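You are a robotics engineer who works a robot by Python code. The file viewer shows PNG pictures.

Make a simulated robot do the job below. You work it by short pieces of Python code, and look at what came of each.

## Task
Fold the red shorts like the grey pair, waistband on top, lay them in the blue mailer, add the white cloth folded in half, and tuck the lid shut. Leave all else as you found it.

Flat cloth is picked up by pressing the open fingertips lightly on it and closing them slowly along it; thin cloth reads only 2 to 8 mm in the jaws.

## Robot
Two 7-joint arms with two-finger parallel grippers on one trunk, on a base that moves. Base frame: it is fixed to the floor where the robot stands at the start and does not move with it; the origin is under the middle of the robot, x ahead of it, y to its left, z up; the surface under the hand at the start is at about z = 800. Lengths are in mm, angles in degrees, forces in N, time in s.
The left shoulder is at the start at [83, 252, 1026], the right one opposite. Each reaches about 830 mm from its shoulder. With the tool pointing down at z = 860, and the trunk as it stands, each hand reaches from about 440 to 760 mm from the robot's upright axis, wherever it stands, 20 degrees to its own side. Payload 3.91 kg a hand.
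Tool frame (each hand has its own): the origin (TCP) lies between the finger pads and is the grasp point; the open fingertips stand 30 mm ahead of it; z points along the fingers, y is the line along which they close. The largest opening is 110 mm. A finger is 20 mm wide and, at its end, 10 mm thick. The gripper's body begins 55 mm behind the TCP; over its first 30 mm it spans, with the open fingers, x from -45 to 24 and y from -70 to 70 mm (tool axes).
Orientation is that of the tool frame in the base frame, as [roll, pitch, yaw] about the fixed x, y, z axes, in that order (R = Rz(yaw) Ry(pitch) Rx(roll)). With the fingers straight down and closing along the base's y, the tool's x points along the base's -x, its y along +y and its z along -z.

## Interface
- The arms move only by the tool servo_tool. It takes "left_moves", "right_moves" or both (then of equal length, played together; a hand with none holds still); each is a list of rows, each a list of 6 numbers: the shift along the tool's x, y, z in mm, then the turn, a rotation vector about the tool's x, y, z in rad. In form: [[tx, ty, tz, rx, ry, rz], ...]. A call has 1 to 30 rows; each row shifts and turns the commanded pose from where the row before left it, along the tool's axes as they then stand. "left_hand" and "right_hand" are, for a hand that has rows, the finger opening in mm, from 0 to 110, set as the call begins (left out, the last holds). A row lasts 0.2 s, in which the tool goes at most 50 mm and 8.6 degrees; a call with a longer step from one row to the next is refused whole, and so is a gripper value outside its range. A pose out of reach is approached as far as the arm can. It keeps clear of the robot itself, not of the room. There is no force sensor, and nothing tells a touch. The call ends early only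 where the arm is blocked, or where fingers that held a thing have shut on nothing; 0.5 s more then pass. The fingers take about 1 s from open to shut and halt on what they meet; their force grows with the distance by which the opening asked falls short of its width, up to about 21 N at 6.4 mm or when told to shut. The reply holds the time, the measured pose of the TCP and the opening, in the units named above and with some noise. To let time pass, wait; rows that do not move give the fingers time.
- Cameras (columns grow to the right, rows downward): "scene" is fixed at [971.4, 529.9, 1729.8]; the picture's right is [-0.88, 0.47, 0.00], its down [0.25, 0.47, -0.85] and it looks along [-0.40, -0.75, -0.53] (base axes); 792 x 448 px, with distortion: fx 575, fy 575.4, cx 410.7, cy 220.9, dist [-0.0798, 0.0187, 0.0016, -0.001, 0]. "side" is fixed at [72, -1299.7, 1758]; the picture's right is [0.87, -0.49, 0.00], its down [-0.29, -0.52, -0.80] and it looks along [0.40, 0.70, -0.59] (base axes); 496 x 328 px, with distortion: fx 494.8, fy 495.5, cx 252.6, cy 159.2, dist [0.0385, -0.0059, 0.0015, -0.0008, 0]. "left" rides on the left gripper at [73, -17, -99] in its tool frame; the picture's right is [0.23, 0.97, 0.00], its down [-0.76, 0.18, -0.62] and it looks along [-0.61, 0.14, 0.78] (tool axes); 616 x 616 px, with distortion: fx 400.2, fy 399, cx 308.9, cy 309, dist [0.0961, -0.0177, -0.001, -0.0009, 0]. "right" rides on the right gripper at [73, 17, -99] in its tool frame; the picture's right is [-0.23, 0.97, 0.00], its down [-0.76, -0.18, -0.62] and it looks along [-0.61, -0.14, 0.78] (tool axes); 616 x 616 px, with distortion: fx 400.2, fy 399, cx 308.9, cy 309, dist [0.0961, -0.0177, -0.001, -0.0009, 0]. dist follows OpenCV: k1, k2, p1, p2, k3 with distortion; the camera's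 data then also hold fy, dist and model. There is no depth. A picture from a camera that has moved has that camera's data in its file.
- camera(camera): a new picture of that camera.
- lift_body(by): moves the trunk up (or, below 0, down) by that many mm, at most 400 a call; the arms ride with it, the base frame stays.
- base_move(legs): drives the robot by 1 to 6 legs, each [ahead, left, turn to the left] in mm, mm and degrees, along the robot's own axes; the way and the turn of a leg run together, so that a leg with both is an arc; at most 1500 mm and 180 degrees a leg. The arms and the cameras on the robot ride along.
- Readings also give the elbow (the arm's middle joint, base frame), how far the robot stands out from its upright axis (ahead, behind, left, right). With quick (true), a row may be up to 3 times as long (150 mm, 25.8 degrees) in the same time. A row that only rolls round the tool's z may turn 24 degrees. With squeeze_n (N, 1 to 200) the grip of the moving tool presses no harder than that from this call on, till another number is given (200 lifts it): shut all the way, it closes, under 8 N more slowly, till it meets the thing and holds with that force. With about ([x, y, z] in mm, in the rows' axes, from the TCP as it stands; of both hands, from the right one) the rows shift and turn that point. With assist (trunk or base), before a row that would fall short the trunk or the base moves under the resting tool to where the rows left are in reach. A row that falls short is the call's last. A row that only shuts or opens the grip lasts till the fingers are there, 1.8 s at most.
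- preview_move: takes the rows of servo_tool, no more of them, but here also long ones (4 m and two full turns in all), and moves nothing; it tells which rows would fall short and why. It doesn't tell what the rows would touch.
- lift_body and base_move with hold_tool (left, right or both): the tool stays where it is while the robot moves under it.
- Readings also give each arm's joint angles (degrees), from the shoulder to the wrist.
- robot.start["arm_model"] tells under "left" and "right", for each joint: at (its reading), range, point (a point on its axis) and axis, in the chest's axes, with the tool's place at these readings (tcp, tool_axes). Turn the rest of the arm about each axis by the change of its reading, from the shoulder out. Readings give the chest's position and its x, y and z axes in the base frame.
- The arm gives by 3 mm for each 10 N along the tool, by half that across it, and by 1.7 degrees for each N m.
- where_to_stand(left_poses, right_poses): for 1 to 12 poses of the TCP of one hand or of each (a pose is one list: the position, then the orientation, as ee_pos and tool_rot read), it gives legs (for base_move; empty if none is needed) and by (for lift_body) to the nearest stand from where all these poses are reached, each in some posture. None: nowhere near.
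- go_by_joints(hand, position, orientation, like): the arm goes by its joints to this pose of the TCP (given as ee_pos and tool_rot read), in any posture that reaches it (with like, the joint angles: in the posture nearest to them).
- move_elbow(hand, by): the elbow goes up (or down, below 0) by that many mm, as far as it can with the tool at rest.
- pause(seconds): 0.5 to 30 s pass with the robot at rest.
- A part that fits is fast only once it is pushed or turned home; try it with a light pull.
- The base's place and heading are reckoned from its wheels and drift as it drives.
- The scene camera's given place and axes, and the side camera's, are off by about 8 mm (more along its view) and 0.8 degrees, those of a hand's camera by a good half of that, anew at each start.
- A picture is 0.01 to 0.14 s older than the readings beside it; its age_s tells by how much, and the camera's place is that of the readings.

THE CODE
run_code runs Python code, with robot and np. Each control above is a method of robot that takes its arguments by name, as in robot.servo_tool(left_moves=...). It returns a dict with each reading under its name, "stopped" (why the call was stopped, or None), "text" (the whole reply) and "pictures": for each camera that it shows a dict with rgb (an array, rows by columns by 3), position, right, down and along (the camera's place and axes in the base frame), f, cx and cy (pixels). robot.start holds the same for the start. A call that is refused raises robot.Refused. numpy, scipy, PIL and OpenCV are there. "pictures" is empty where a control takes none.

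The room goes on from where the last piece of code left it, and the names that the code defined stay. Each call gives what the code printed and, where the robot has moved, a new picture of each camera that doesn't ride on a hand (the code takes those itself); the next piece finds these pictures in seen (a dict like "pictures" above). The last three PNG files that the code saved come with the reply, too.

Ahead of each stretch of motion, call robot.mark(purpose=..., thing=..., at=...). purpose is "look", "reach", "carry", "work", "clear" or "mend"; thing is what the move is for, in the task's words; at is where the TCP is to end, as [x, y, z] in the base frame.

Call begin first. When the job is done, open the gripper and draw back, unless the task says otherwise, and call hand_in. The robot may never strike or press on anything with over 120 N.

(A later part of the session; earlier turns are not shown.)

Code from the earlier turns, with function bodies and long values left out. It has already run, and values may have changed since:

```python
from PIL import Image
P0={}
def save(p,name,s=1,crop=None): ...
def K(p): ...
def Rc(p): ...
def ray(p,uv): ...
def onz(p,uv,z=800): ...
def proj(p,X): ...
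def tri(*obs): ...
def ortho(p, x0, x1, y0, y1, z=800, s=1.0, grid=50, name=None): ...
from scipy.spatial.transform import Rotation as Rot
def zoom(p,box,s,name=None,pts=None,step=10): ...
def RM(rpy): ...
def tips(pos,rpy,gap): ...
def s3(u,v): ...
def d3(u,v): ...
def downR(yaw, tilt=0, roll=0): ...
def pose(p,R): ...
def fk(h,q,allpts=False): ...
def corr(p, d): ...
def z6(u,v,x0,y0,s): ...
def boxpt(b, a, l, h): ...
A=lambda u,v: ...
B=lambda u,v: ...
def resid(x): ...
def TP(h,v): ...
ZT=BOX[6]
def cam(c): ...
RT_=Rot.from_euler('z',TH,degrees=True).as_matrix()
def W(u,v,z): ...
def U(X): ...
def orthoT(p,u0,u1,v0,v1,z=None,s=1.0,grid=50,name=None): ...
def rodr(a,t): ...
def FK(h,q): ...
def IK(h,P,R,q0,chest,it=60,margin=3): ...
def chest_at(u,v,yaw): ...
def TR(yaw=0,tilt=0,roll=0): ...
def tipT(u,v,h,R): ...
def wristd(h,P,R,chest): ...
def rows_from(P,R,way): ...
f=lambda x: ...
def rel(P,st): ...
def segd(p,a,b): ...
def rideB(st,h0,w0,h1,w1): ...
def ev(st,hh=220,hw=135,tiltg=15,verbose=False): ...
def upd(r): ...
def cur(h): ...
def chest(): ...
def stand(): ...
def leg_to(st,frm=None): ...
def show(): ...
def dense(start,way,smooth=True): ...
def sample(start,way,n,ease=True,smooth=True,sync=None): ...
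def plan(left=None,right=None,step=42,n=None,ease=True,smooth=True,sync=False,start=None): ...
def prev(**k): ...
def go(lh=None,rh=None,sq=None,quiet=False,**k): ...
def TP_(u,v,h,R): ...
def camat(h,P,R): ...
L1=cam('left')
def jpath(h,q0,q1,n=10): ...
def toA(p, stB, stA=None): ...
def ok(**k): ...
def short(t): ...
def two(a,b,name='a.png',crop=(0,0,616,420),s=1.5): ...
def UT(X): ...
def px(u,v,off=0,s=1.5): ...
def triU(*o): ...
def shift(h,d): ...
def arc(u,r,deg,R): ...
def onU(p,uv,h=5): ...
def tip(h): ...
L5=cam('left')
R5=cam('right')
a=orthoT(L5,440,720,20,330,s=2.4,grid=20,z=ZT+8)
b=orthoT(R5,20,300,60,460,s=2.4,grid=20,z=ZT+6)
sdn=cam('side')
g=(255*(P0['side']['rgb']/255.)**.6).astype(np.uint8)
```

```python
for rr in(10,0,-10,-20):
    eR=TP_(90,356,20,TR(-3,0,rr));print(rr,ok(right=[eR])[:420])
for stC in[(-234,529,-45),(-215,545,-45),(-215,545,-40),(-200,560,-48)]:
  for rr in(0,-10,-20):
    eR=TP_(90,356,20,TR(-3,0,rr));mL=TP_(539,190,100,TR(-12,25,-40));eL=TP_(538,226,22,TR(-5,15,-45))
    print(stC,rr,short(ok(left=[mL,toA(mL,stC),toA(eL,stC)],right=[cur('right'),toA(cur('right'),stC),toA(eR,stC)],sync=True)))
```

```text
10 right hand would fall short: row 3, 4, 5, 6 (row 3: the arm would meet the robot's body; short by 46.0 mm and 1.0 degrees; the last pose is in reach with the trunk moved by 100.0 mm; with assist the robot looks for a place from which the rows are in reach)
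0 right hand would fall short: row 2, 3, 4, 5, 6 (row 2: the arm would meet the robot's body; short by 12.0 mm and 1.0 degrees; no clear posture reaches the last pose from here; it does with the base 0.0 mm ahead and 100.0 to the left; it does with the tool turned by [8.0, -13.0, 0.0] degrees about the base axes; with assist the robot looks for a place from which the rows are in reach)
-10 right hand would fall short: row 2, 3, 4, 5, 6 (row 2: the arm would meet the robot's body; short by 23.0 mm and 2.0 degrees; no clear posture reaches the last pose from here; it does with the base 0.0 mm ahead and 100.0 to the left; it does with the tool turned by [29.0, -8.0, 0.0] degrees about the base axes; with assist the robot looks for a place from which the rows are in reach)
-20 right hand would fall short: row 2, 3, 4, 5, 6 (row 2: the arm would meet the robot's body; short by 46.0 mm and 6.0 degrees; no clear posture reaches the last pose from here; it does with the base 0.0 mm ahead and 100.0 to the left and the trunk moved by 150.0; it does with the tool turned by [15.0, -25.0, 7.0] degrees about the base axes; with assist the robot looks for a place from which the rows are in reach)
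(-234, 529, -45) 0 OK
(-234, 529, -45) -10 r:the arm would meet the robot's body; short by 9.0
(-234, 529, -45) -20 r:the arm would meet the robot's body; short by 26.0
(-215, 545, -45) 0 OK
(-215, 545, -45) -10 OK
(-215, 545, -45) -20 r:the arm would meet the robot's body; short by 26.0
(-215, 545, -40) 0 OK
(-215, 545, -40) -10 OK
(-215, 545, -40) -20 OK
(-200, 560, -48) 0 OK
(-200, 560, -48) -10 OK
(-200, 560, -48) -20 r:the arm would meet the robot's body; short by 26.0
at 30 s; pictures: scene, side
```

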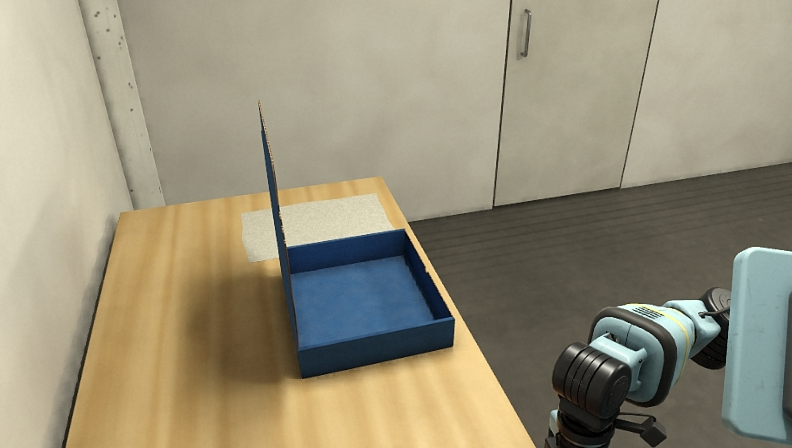

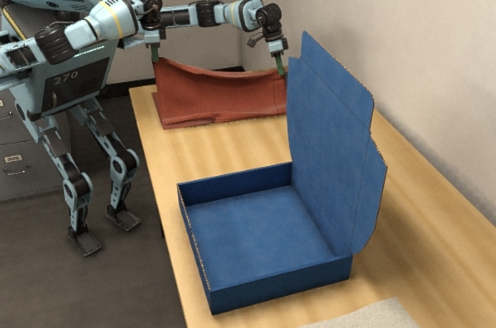

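```python
stC=(-211,537,-43)
mL=TP_(539,186,104,TR(-10,18,-33));mR=TP_(92,243,200,TR(-6,0,8))
eR=TP_(90,356,20,TR(-3,0,-12));eL=TP_(539,226,24,TR(-4,14,-45))
t=ok(left=[mL,toA(mL,stC),toA(eL,stC)],right=[mR,toA(mR,stC),toA(eR,stC)],sync=True);print(t)
if t.startswith('every'):
    robot.mark(purpose='work',thing='red shorts, lay one leg on the other',at=[float(x) for x in eR[0]])
    go(left=[mL],right=[mR],step=35)
    r=upd(robot.base_move(legs=[leg_to(stC)],hold_tool='both'));show()
    L5=cam('left');R5=cam('right');two(L5,R5)
    save(cam('side'),'b.png',4,(120,20,340,200))
```

```text
every row is in reach
left tip(u,v,h) [539.4 186.9 103.4] z [ 0.17 -0.58 -0.8 ] y [ 0.31  0.8  -0.52] gap 8.6 q [120.4, 67.8, -75.5, 74.6, -89.9, 63.0, -128.3] elbow [ 360.  584. 1023.]
right tip(u,v,h) [ 92.7 243.7 199.9] z [ 0.01  0.14 -0.99] y [0.1  0.99 0.14] gap 3.1 q [147.4, -10.5, -83.3, 71.8, 118.0, -95.3, 30.6] elbow [-196.  117. 1155.]
stand [-234.3  529.6  -61.2] chest z 1036.7 stopped None t 31.4
left tip(u,v,h) [538.  185.7 104.2] z [ 0.16 -0.58 -0.8 ] y [ 0.31  0.8  -0.52] gap 8.6 q [120.7, 62.1, -75.2, 72.3, -90.8, 63.7, -128.1] elbow [ 360.  582. 1022.]
right tip(u,v,h) [ 91.4 243.3 199.8] z [ 0.01  0.14 -0.99] y [0.1  0.99 0.14] gap 3.1 q [146.8, -5.4, -83.1, 77.4, 117.7, -94.7, 34.3] elbow [-192.   98. 1154.]
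stand [-233.9  528.4  -58.5] chest z 1036.8 stopped stopped in leg 1: the robot was blocked (the scanner: something stands in the base's way); the commanded pose is now the measured one t 34.1
at 34 s; pictures: scene, side, a.png, b.png
```

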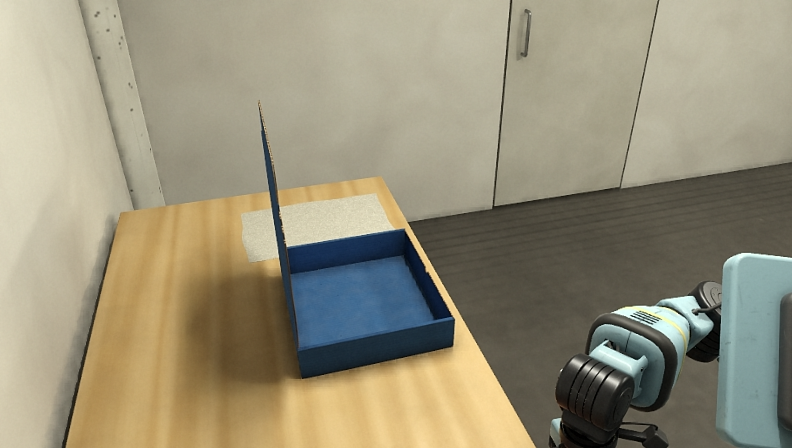

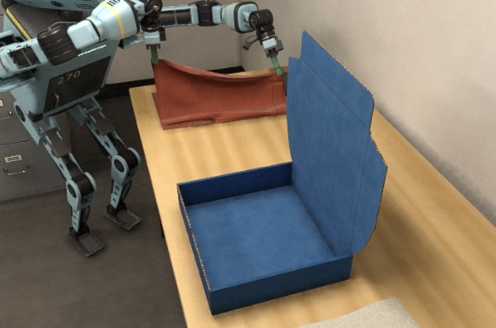

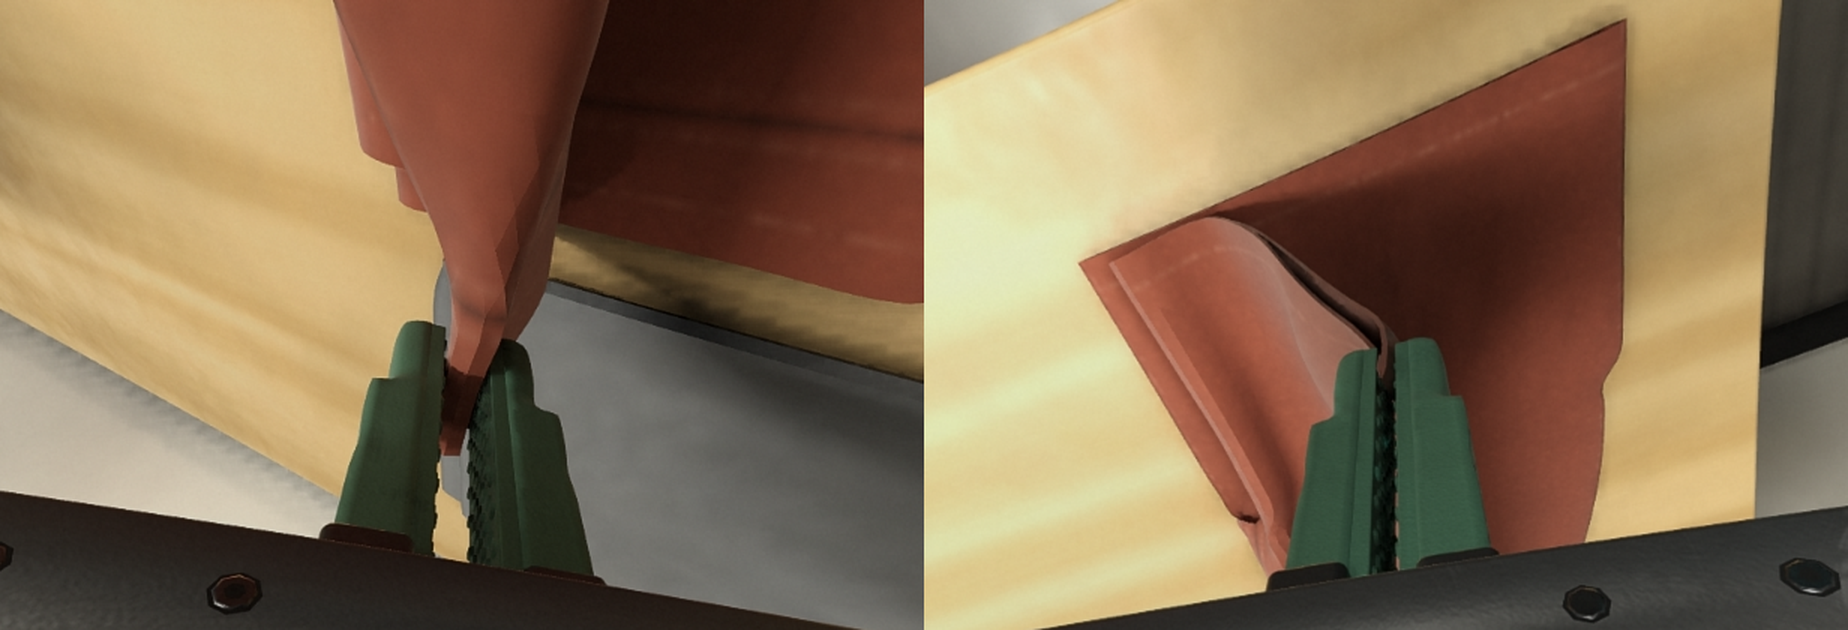

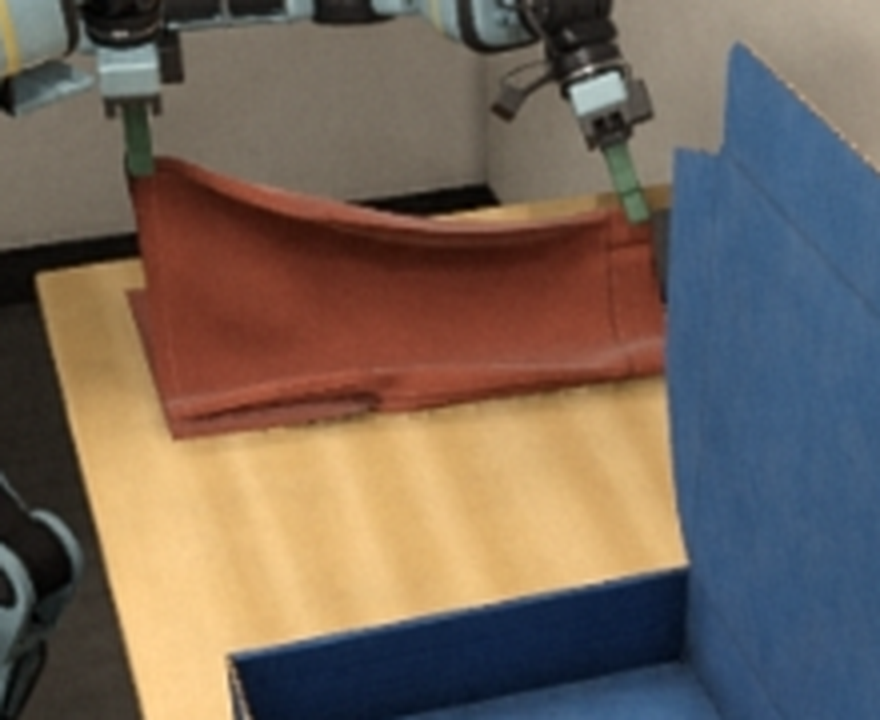

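```python
for stC in[(-241,520,-45),(-241,520,-42),(-241,515,-38)]:
  for rr,tl in[(5,0),(0,0),(-8,0),(-8,10),(0,10)]:
    eR=TP_(90,356,20,TR(-3,tl,rr))
    print(stC,rr,tl,short(ok(left=[toA(cur('left'),stC),toA(eL,stC)],right=[toA(cur('right'),stC),toA(eR,stC)],sync=True)))
for rr,tl in[(20,0),(10,15),(10,25),(0,30)]:
    eR=TP_(90,356,20,TR(-3,tl,rr));print('here',rr,tl,short(ok(left=[eL],right=[eR])))
```

```text
(-241, 520, -45) 5 0 OK
(-241, 520, -45) 0 0 OK
(-241, 520, -45) -8 0 OK
(-241, 520, -45) -8 10 OK
(-241, 520, -45) 0 10 OK
(-241, 520, -42) 5 0 OK
(-241, 520, -42) 0 0 OK
(-241, 520, -42) -8 0 OK
(-241, 520, -42) -8 10 OK
(-241, 520, -42) 0 10 OK
(-241, 515, -38) 5 0 OK
(-241, 515, -38) 0 0 OK
(-241, 515, -38) -8 0 OK
(-241, 515, -38) -8 10 OK
(-241, 515, -38) 0 10 OK
here 20 0 OK
here 10 15 OK
here 10 25 OK
here 0 30 OK
at 34 s; pictures: scene, side
```

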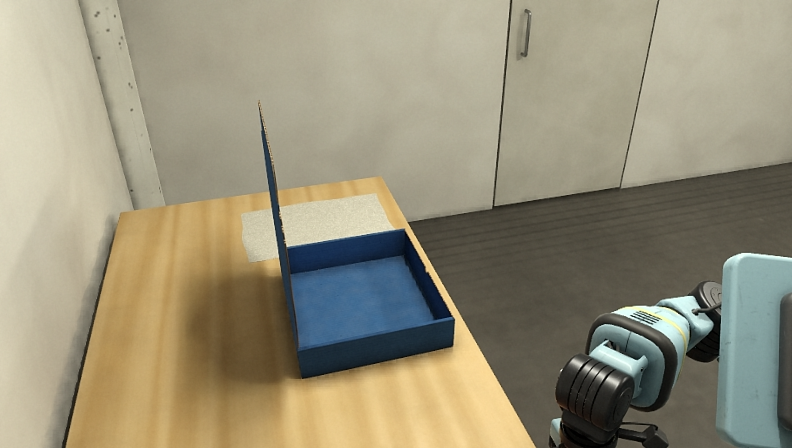

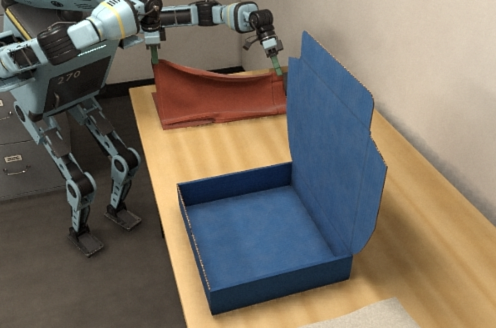

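```python
best=None
for rr,tl in[(0,15),(0,20),(4,20),(8,15),(10,15)]:
    eR=TP_(91,356,24,TR(-3,tl,rr))
    wl=[TP_(539,212,66,TR(-7,16,-40)),eL];wr=[TP_(91,305,125,TR(-5,tl*.7,max(rr,10))),eR]
    t=short(ok(left=wl,right=wr,sync=True,step=25));print(rr,tl,t)
    if t=='OK': best=(rr,tl);break
if best:
    robot.mark(purpose='work',thing='red shorts, lay one leg on the other',at=[float(x) for x in eR[0]])
    go(left=wl,right=wr,sync=True,step=25)
    L5=cam('left');R5=cam('right');two(L5,R5)
    save(cam('side'),'b.png',6,(130,40,310,160))
```

```text
0 15 OK
left tip(u,v,h) [538.6 225.9  24.5] z [ 0.12 -0.72 -0.69] y [ 0.22  0.69 -0.69] gap 8.6 q [104.3, 72.6, -73.1, 79.6, -78.3, 42.4, -133.2] elbow [353. 648. 991.]
right tip(u,v,h) [ 90.5 355.4  24.5] z [ 0.26 -0.01 -0.97] y [0.05 1.   0.  ] gap 3.1 q [128.4, -13.0, -91.4, 104.9, 79.9, -79.9, 63.9] elbow [-148.  109. 1048.]
stand [-233.9  528.4  -58.5] chest z 1037.5 stopped None t 36.9
at 37 s; pictures: scene, side, a.png, b.png
```

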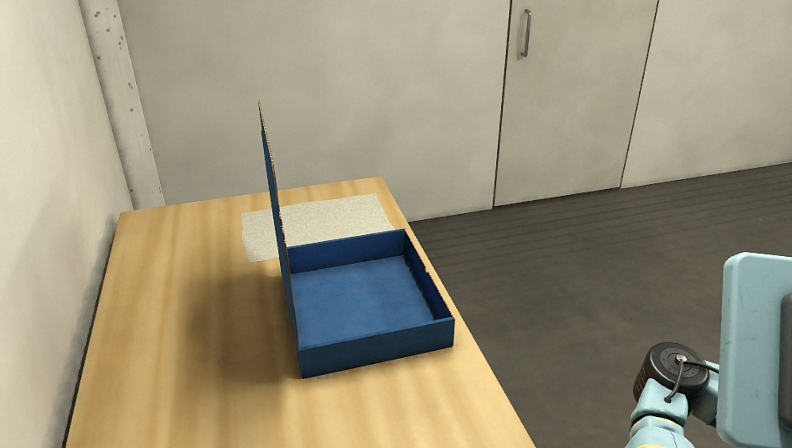

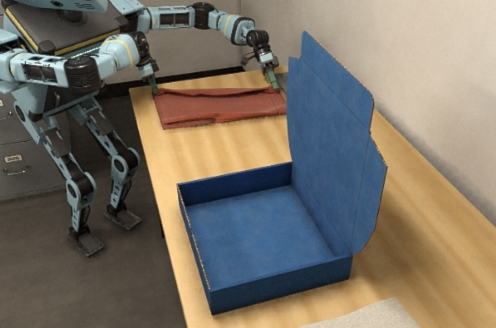

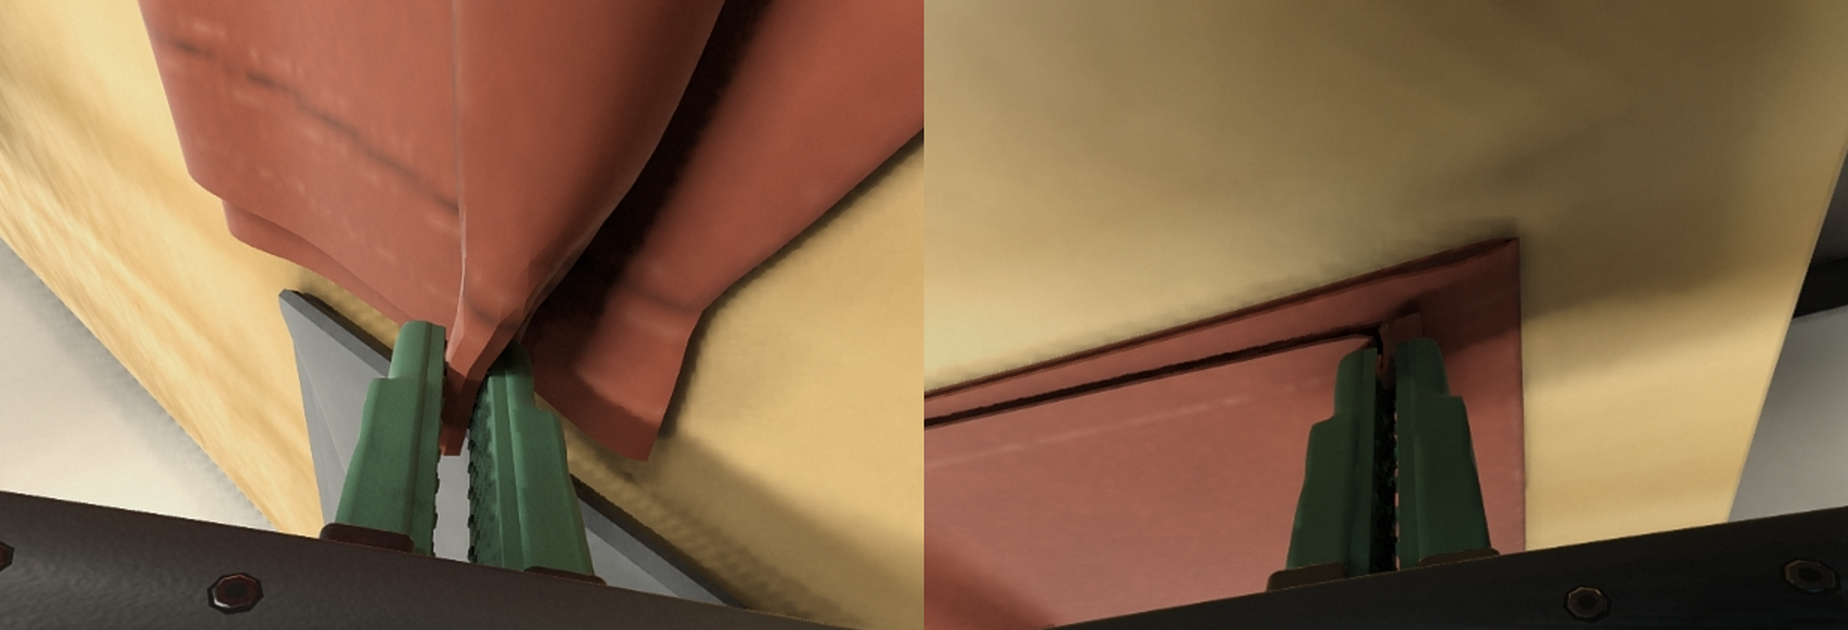

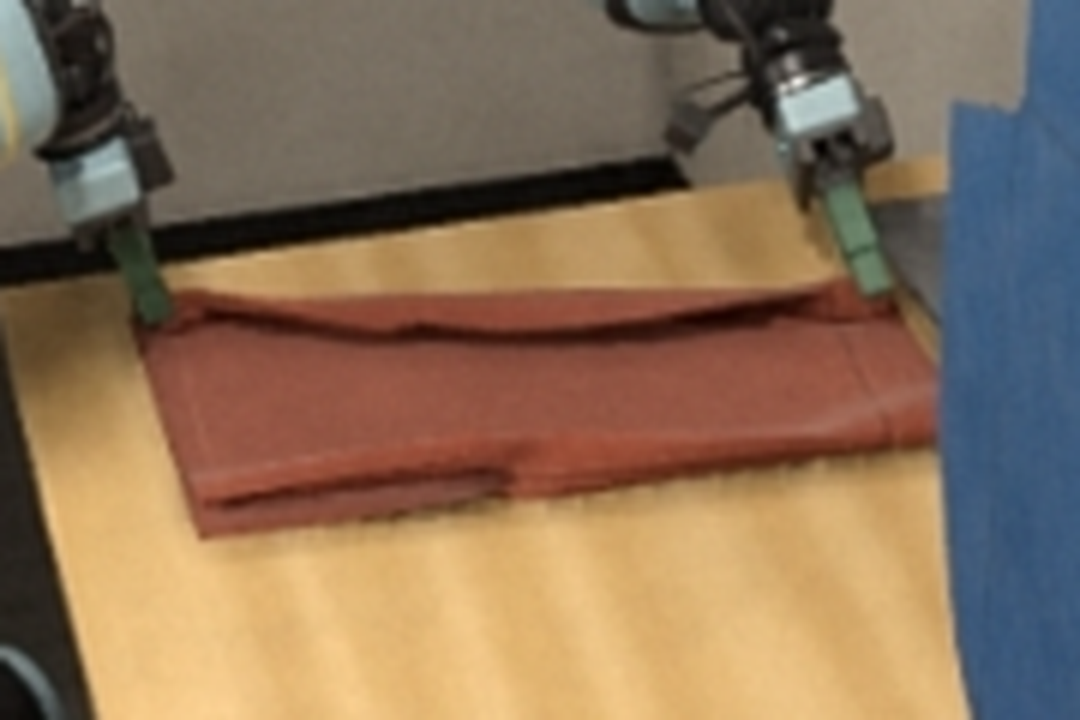

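```python
wl=[TP_(538,236,36,TR(-4,14,-45)),TP_(530,275,85,TR(-4,14,-38)),TP_(515,280,140,TR(-4,12,-20))]
wr=[TP_(90,358,34,TR(-3,15,0)),TP_(85,372,80,TR(-3,18,10)),TP_(85,350,130,TR(-3,18,18))]
t=short(ok(left=wl,right=wr,sync=True,step=25));print(t)
if t=='OK':
    robot.mark(purpose='clear',thing='red shorts',at=[float(x) for x in wr[-1][0]])
    go(left=wl[:1],right=wr[:1],n=3,lh=36,rh=40,quiet=True)
    go(left=wl[1:],right=wr[1:],sync=True,step=28)
    L6=cam('left');R6=cam('right');two(L6,R6)
    save(cam('side'),'b.png',6,(130,40,310,160))
```

```text
OK
left tip(u,v,h) [515.7 279.7 140.5] z [ 0.17 -0.36 -0.92] y [ 0.13  0.93 -0.34] gap 35.6 q [126.3, 69.3, -72.7, 82.9, -94.6, 85.8, -114.7] elbow [ 358.  625. 1039.]
right tip(u,v,h) [ 84.4 350.2 129.8] z [ 0.31  0.29 -0.9 ] y [-0.04  0.96  0.29] gap 40.0 q [125.5, -3.5, -73.5, 106.6, 91.5, -80.4, 52.8] elbow [-187.   69. 1040.]
stand [-233.9  528.4  -58.5] chest z 1036.2 stopped None t 39.9
at 40 s; pictures: scene, side, a.png, b.png
```

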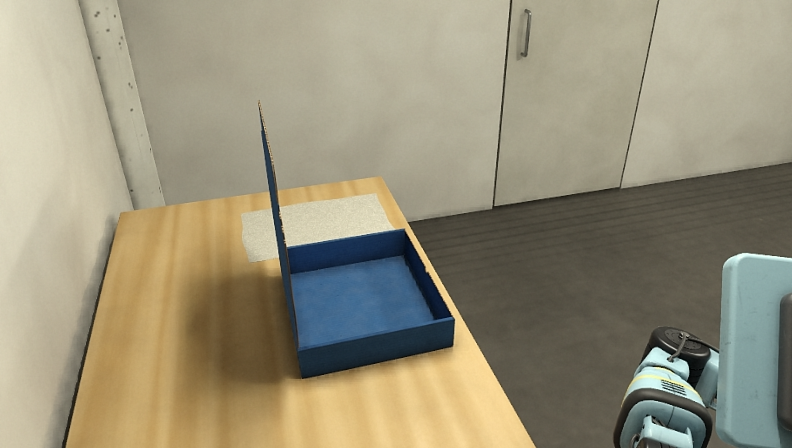

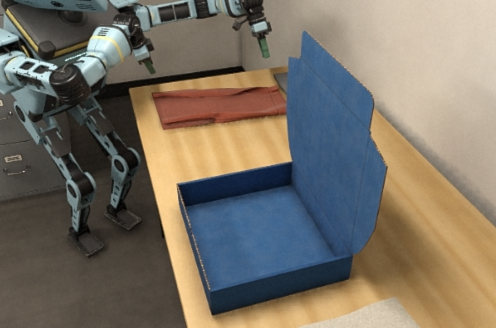

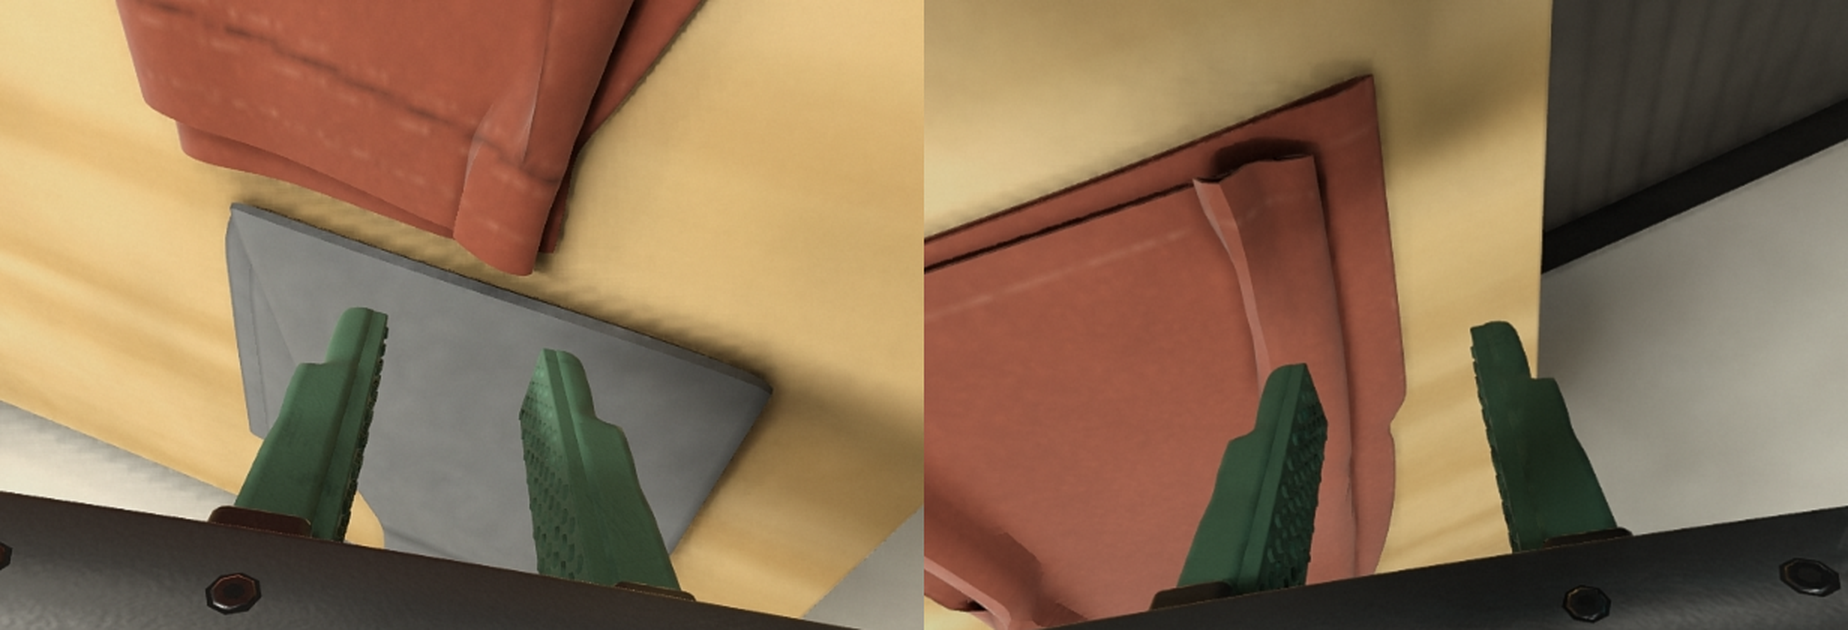

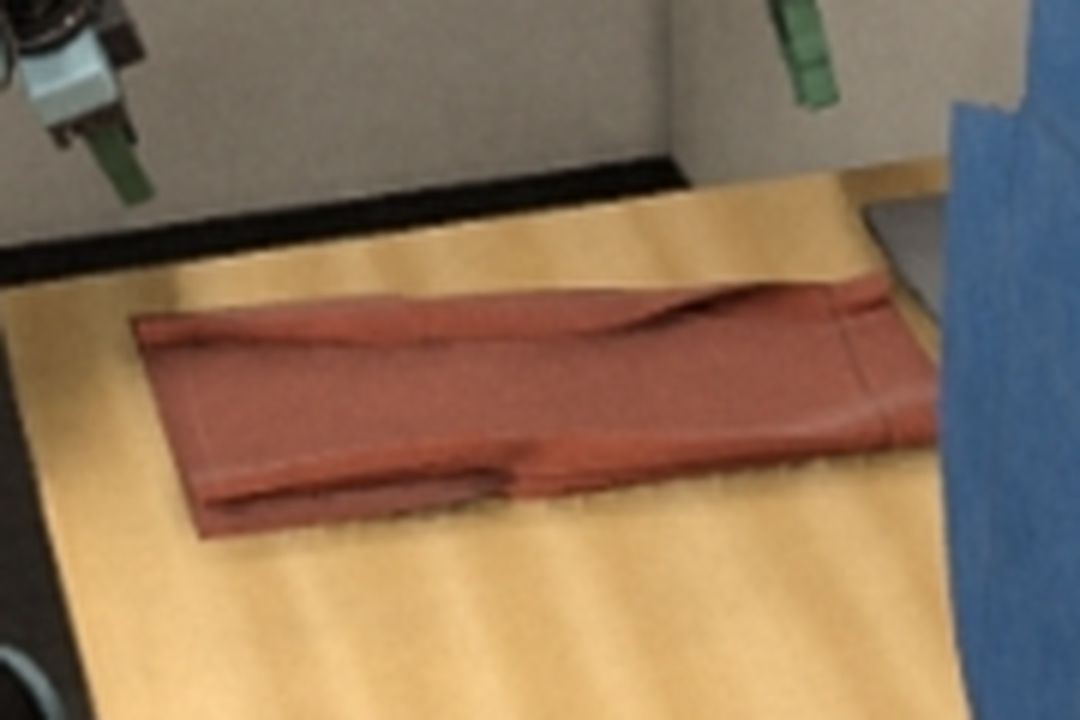

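```python
sdn=cam('side')
a=orthoT(sdn,40,600,40,460,s=1.5,grid=50,z=ZT+16);b=orthoT(R6,40,600,40,460,s=1.5,grid=50,z=ZT+16);c=orthoT(L6,40,600,40,460,s=1.5,grid=50,z=ZT+16)
Image.fromarray(np.hstack([a,b,c])).save('b.png')
print('lip tip hem',triU((R6,px(1194,179,924)),(sdn,(130+143/6-.5,40+348/6-.5))))
print('grey: hem corner',triU((L1,px(506,403,0,2)),(L6,px(249,430))),'front corner L',triU((L1,px(1163,322,0,2)),(L6,px(772,390))),'front corner R',triU((L1,px(607,162,0,2)),(L6,px(233,205))))
```

```text
lip tip hem (array([ 77.2, 319.9,  14.3]), array([4.1, 4.1]))
grey: hem corner (array([762.4,  69.3,   0.2]), array([1., 1.])) front corner L (array([584. , 375.3,  13.8]), array([0.8, 0.8])) front corner R (array([579.2, 103.5,   4.6]), array([0.1, 0.1]))
at 40 s; pictures: b.png
```

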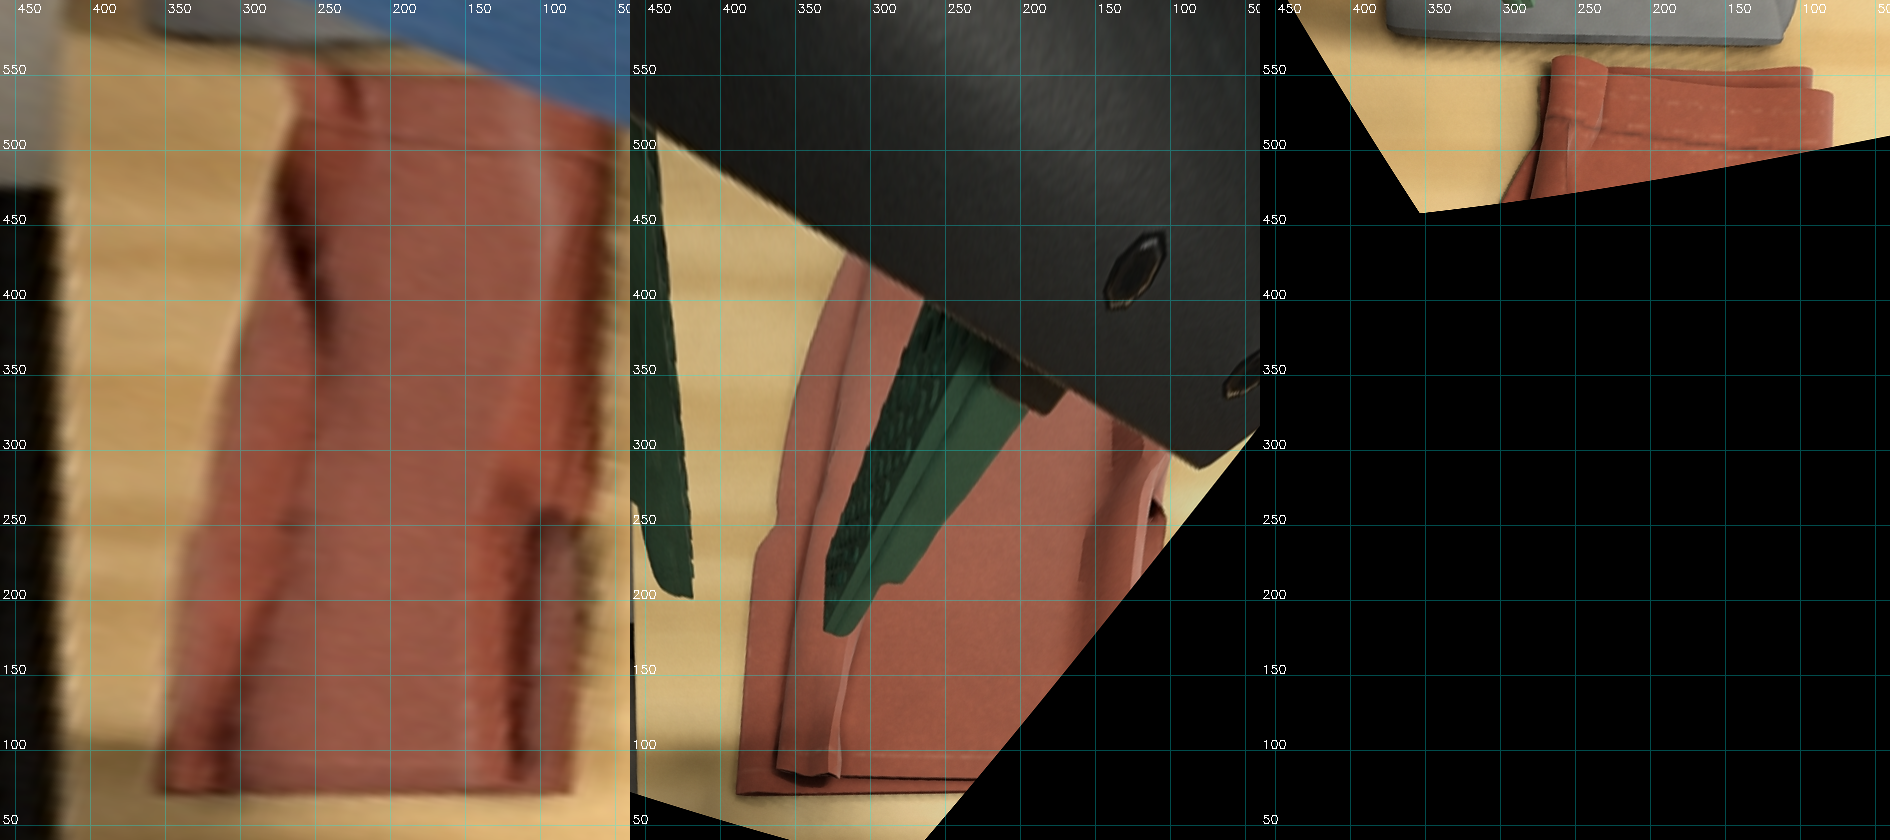

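```python
hv=TP_(305,225,70,TR(80))
wl=[TP_(400,250,130,TR(40,5,-8)),hv]
t=short(ok(left=wl+[TP_(305,228,14,TR(80)),TP_(325,400,14,TR(80))]));print(t)
if t=='OK':
    robot.mark(purpose='mend',thing='red shorts, turned-back side seam',at=[float(x) for x in tipT(305,228,14,TR(80))])
    go(left=wl,lh=110,step=48)
    L7=cam('left');R7=cam('right');two(L7,R7)
    orthoT(L7,120,500,140,440,s=2.5,grid=20,z=ZT+16,name='b.png')
```

```text
OK
left tip(u,v,h) [304.  226.6  69. ] z [ 0.  0. -1.] y [-0.98  0.18 -0.  ] gap 109.8 q [120.6, 51.9, -75.0, 99.3, -90.4, 102.4, 4.8] elbow [ 354.  524. 1019.]
right tip(u,v,h) [ 84.3 350.  130.2] z [ 0.31  0.29 -0.9 ] y [-0.04  0.96  0.29] gap 40.0 q [125.4, -3.5, -73.6, 106.6, 91.5, -80.4, 52.8] elbow [-187.   69. 1040.]
stand [-233.9  528.4  -58.5] chest z 1036.9 stopped None t 42.7
at 43 s; pictures: scene, side, a.png, b.png
```

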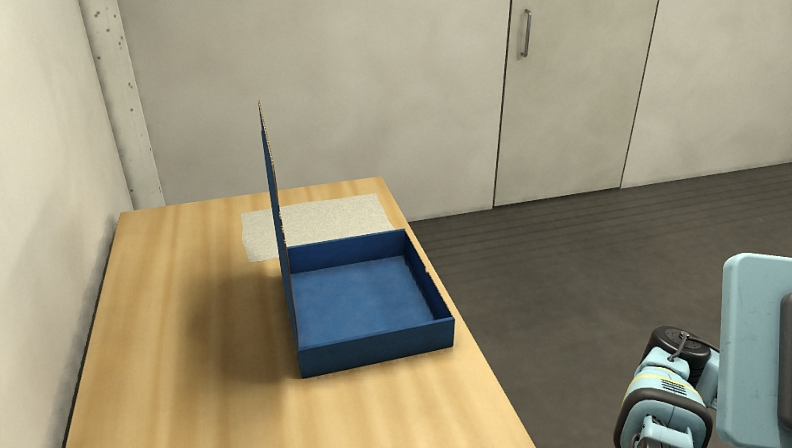

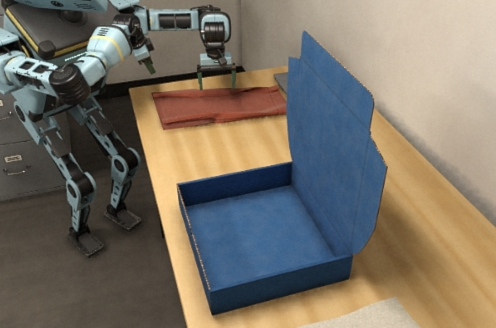

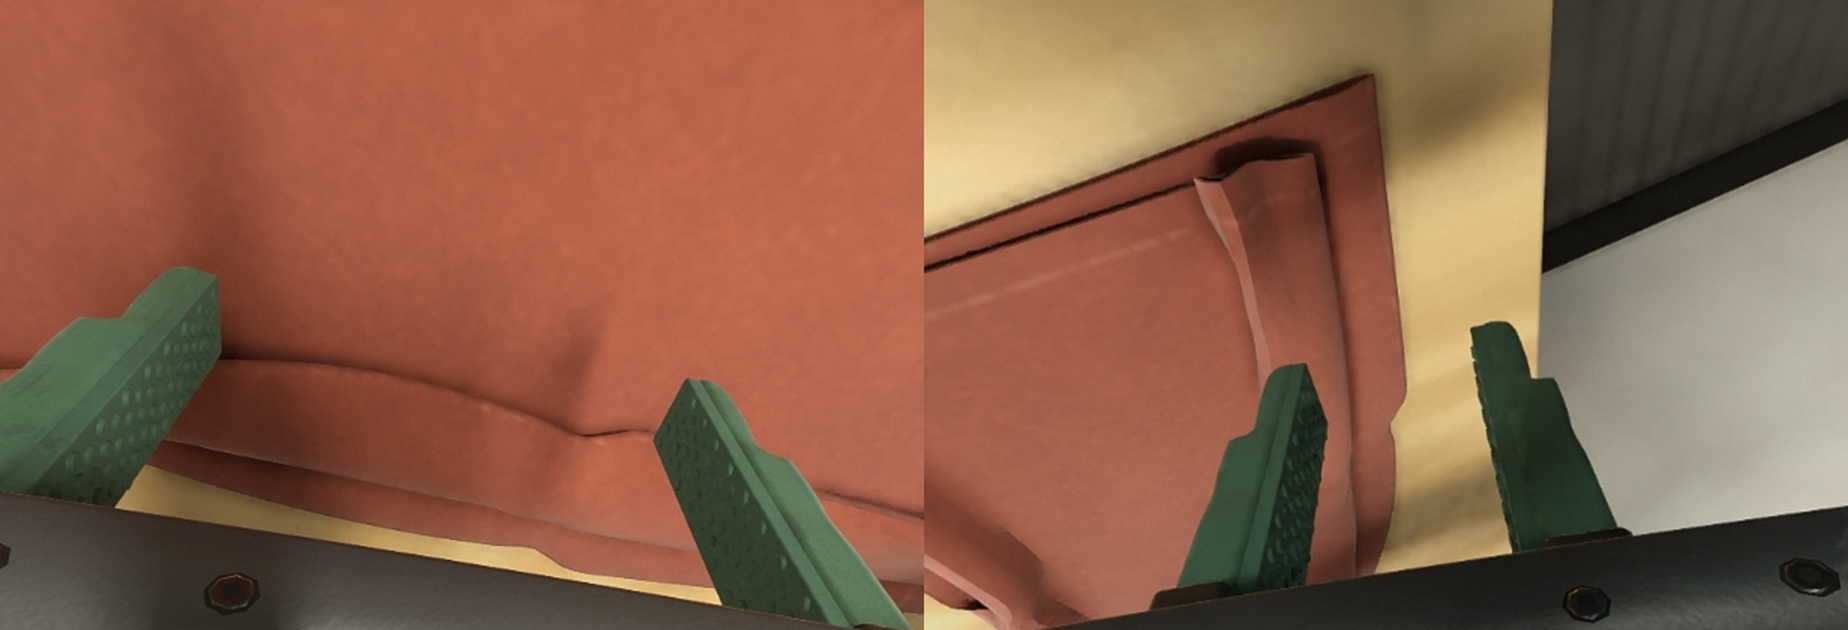

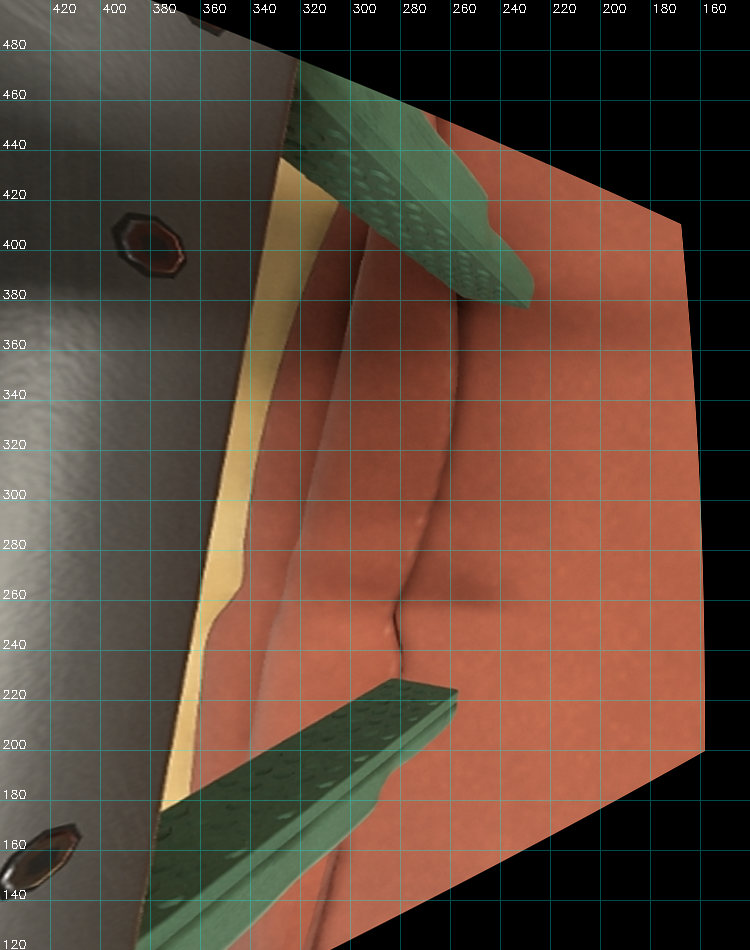

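```python
Rs=TR(80)
robot.mark(purpose='mend',thing='red shorts, stroke the side seam flat',at=[float(x) for x in tipT(330,385,13,Rs)])
go(left=[TP_(305,229,22,Rs),TP_(306,240,12.5,Rs),TP_(312,275,12.5,Rs),TP_(330,380,12.5,Rs)],step=20)
L7=cam('left');R7=cam('right');two(L7,R7)
save(cam('side'),'b.png',6,(130,40,310,160))
```

```text
left tip(u,v,h) [330.  380.3  12.8] z [-0. -0. -1.] y [-0.98  0.18  0.  ] gap 109.8 q [109.6, 80.4, -73.5, 120.8, -90.9, 92.9, -1.8] elbow [ 345.  688. 1013.]
right tip(u,v,h) [ 84.4 350.  130.2] z [ 0.31  0.29 -0.9 ] y [-0.04  0.96  0.29] gap 40.0 q [125.4, -3.5, -73.6, 106.6, 91.5, -80.4, 52.8] elbow [-187.   69. 1040.]
stand [-233.9  528.4  -58.5] chest z 1036.9 stopped None t 45.2
at 45 s; pictures: scene, side, a.png, b.png
```

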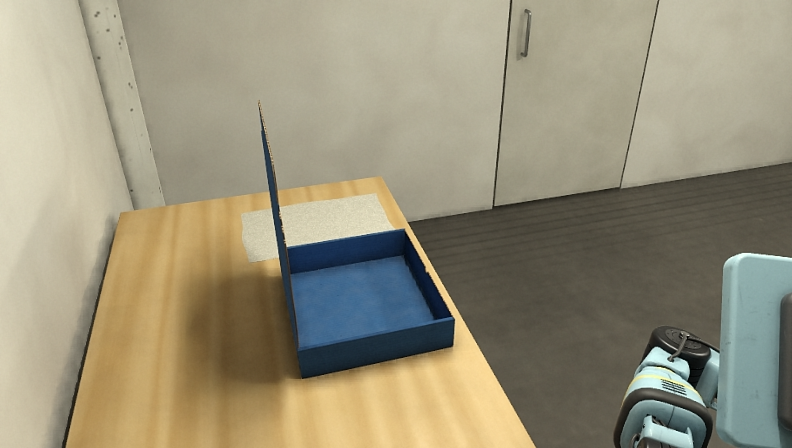

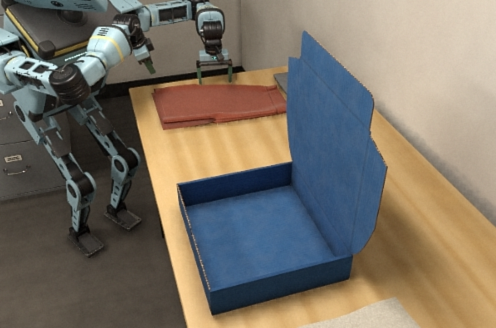

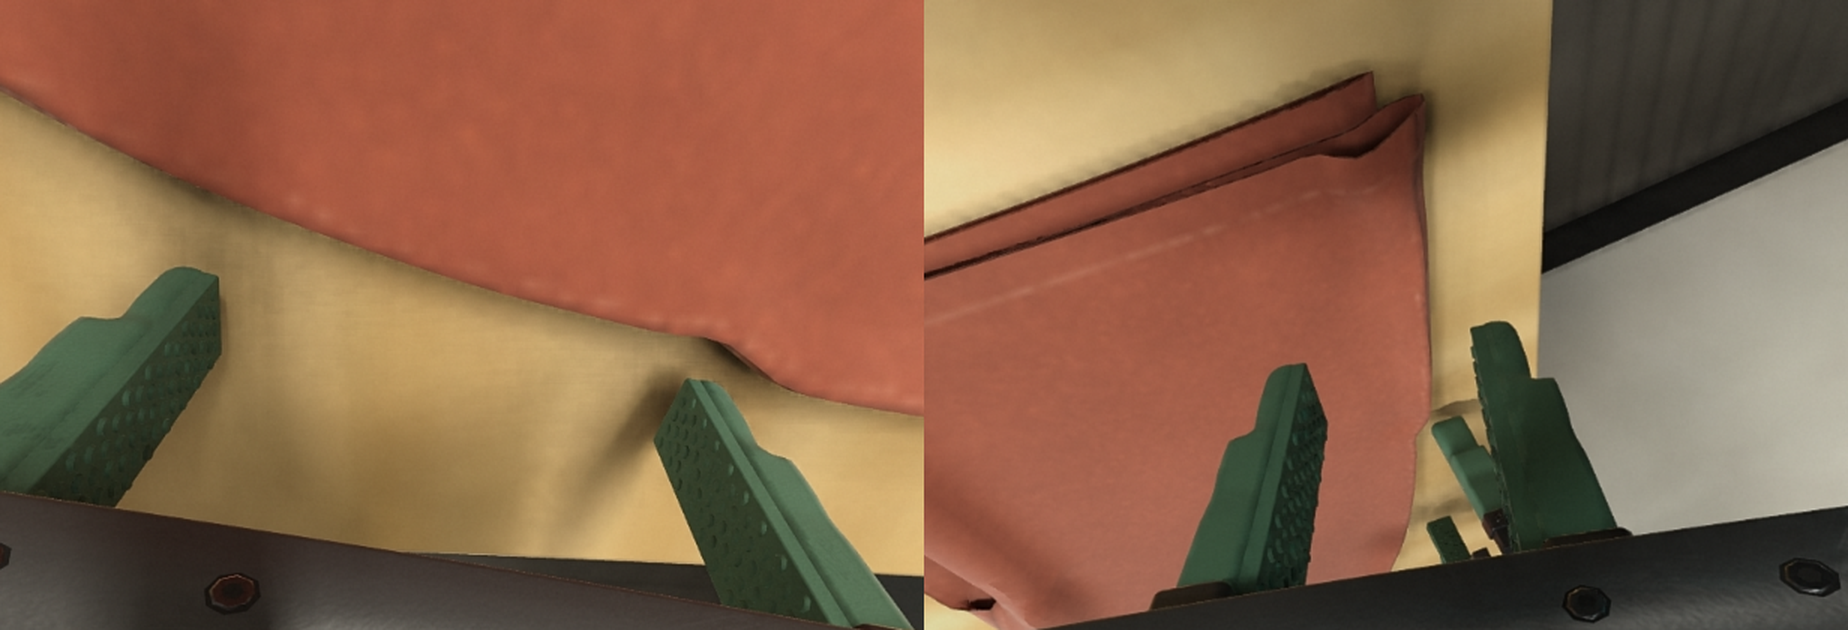

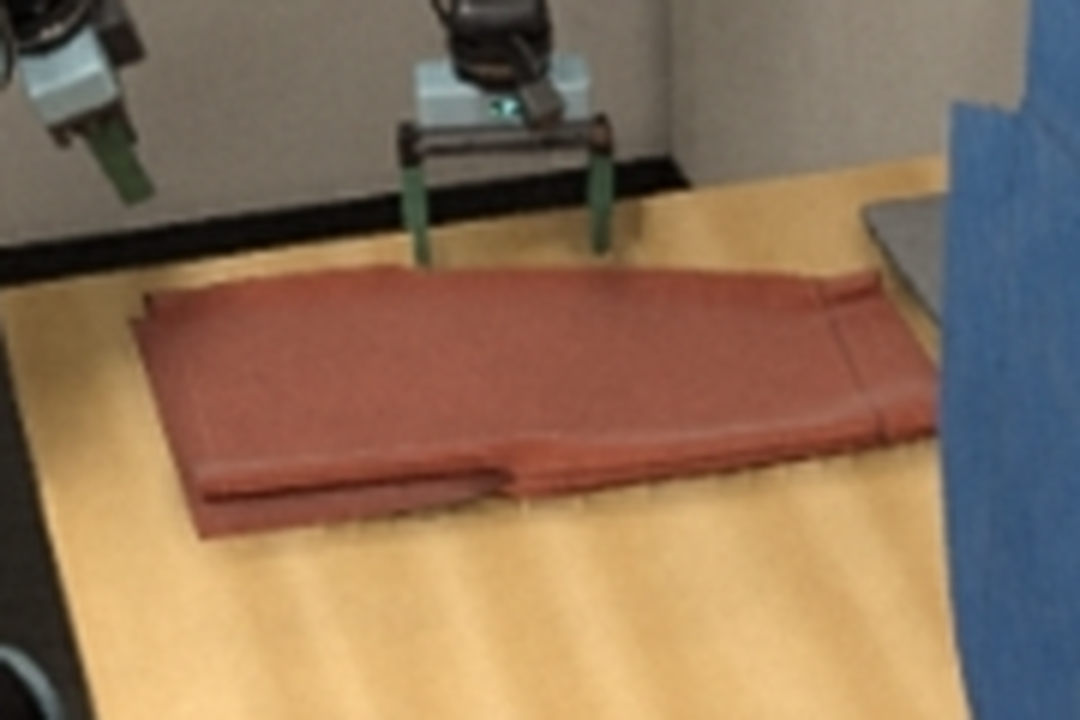

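```python
def RW(lean_u=0,lean_v=0,yaw=90):
    # closing along u; lean_u>0: fingers point to +u; lean_v>0: fingers point to +v
    return RT_@Rot.from_euler('y',-lean_u,degrees=True).as_matrix()@Rot.from_euler('x',lean_v,degrees=True).as_matrix()@downR(yaw)
print(RT_.T@RW(10,20)[:,2])
stD=(-115,132,4);stE=(-375,132,4)
for lvL,lvR in[(-12,10),(-16,14),(-20,18)]:
    hL=TP_(505,255,100,RW(0,lvL));hR=TP_(505,108,100,RW(0,lvR))
    gL=TP_(533,252,6,RW(-6,lvL));gR=TP_(533,110,6,RW(-6,lvR))
    aL=TP_(418,252,185,RW(8,lvL));aR=TP_(418,110,185,RW(8,lvR))
    eL=TP_(70,252,32,RW(40,lvL));eR=TP_(70,110,32,RW(40,lvR))
    wl=[TP_(310,330,90,TR(65)),toA(hL,stD)];wr=[TP_(30,150,130,TR(10,12,10)),toA(hR,stD)]
    print(lvL,lvR,short(ok(left=wl,right=wr,step=48)),short(ok(left=wl+[toA(gL,stD),toA(aL,stD),toA(eL,stE)],right=wr+[toA(gR,stD),toA(aR,stD),toA(eR,stE)],sync=True,step=60)),len(plan(left=wl+[toA(gL,stD),toA(aL,stD),toA(eL,stE)],right=wr+[toA(gR,stD),toA(aR,stD),toA(eR,stE)],sync=True,step=60)['left_moves']))
```

```text
[ 0.16  0.34 -0.93]
-12 10 OK OK 31
-16 14 OK OK 31
-20 18 OK OK 31
at 45 s; pictures: scene, side
```

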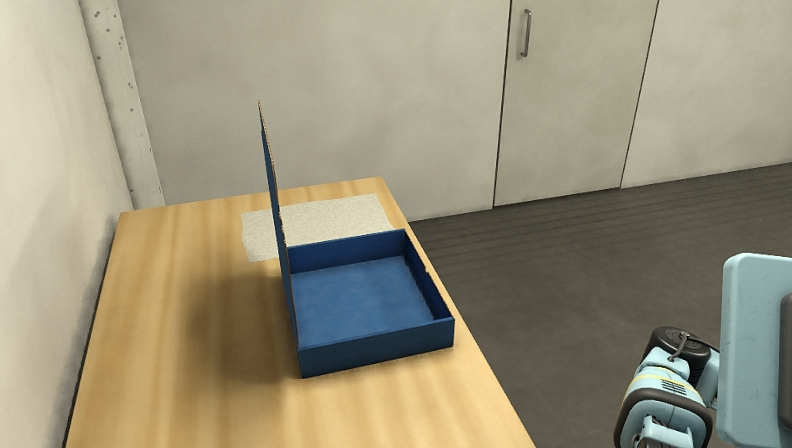

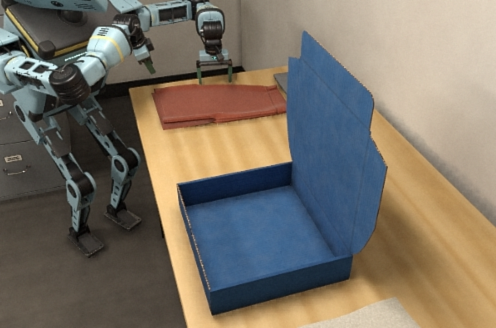

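```python
lvL,lvR=-12,10
hL=TP_(495,255,100,RW(0,lvL));hR=TP_(495,108,100,RW(0,lvR))
wl=[TP_(326,374,55,TR(76)),TP_(285,290,100,TR(60)),toA(hL,stD)];wr=[TP_(45,200,130,TR(5,12,12)),toA(hR,stD)]
t=short(ok(left=wl,right=wr,step=48));print(t)
if t=='OK':
    robot.mark(purpose='reach',thing='red shorts, waistband',at=[float(x) for x in tipT(533,180,6,RW())])
    go(left=wl,right=wr,step=48,lh=56,rh=56)
    m=(-278,270,-25)
    r=upd(robot.base_move(legs=[leg_to(m),leg_to(stD,m)]));show()
    L8=cam('left');R8=cam('right');two(L8,R8)
    a=orthoT(L8,400,640,120,400,s=3,grid=20,z=ZT+10);b=orthoT(R8,400,640,0,280,s=3,grid=20,z=ZT+10)
    Image.fromarray(np.hstack([a,b])).save('b.png')
```

```text
OK
left tip(u,v,h) [158.5  43.2  99.1] z [-0.18 -0.09 -0.98] y [-0.47  0.88  0.  ] gap 55.9 q [123.3, 18.5, -72.2, 69.7, -88.9, 97.6, -42.1] elbow [ 264.  354. 1029.]
right tip(u,v,h) [ 25.7 -24.  100. ] z [ 0.15  0.08 -0.98] y [-0.46  0.89  0.  ] gap 56.1 q [125.0, 19.5, -75.5, 74.9, 91.8, -95.8, -29.8] elbow [-304.    5. 1037.]
stand [-233.9  528.4  -58.5] chest z 1036.9 stopped None t 47.9
left tip(u,v,h) [499.2 260.2  98.4] z [-0.   -0.2  -0.98] y [-1.   -0.01  0.  ] gap 55.9 q [123.2, 18.5, -72.2, 69.9, -89.0, 97.4, -41.9] elbow [ 270.  495. 1029.]
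right tip(u,v,h) [498.6 112.2 100. ] z [ 0.    0.17 -0.98] y [-1.   -0.01 -0.  ] gap 56.1 q [125.1, 19.5, -75.5, 75.0, 91.8, -95.8, -29.6] elbow [ 322. -168. 1037.]
stand [-107.1  132.     4.8] chest z 1036.8 stopped None t 52.2
at 52 s; pictures: scene, side, a.png, b.png
```

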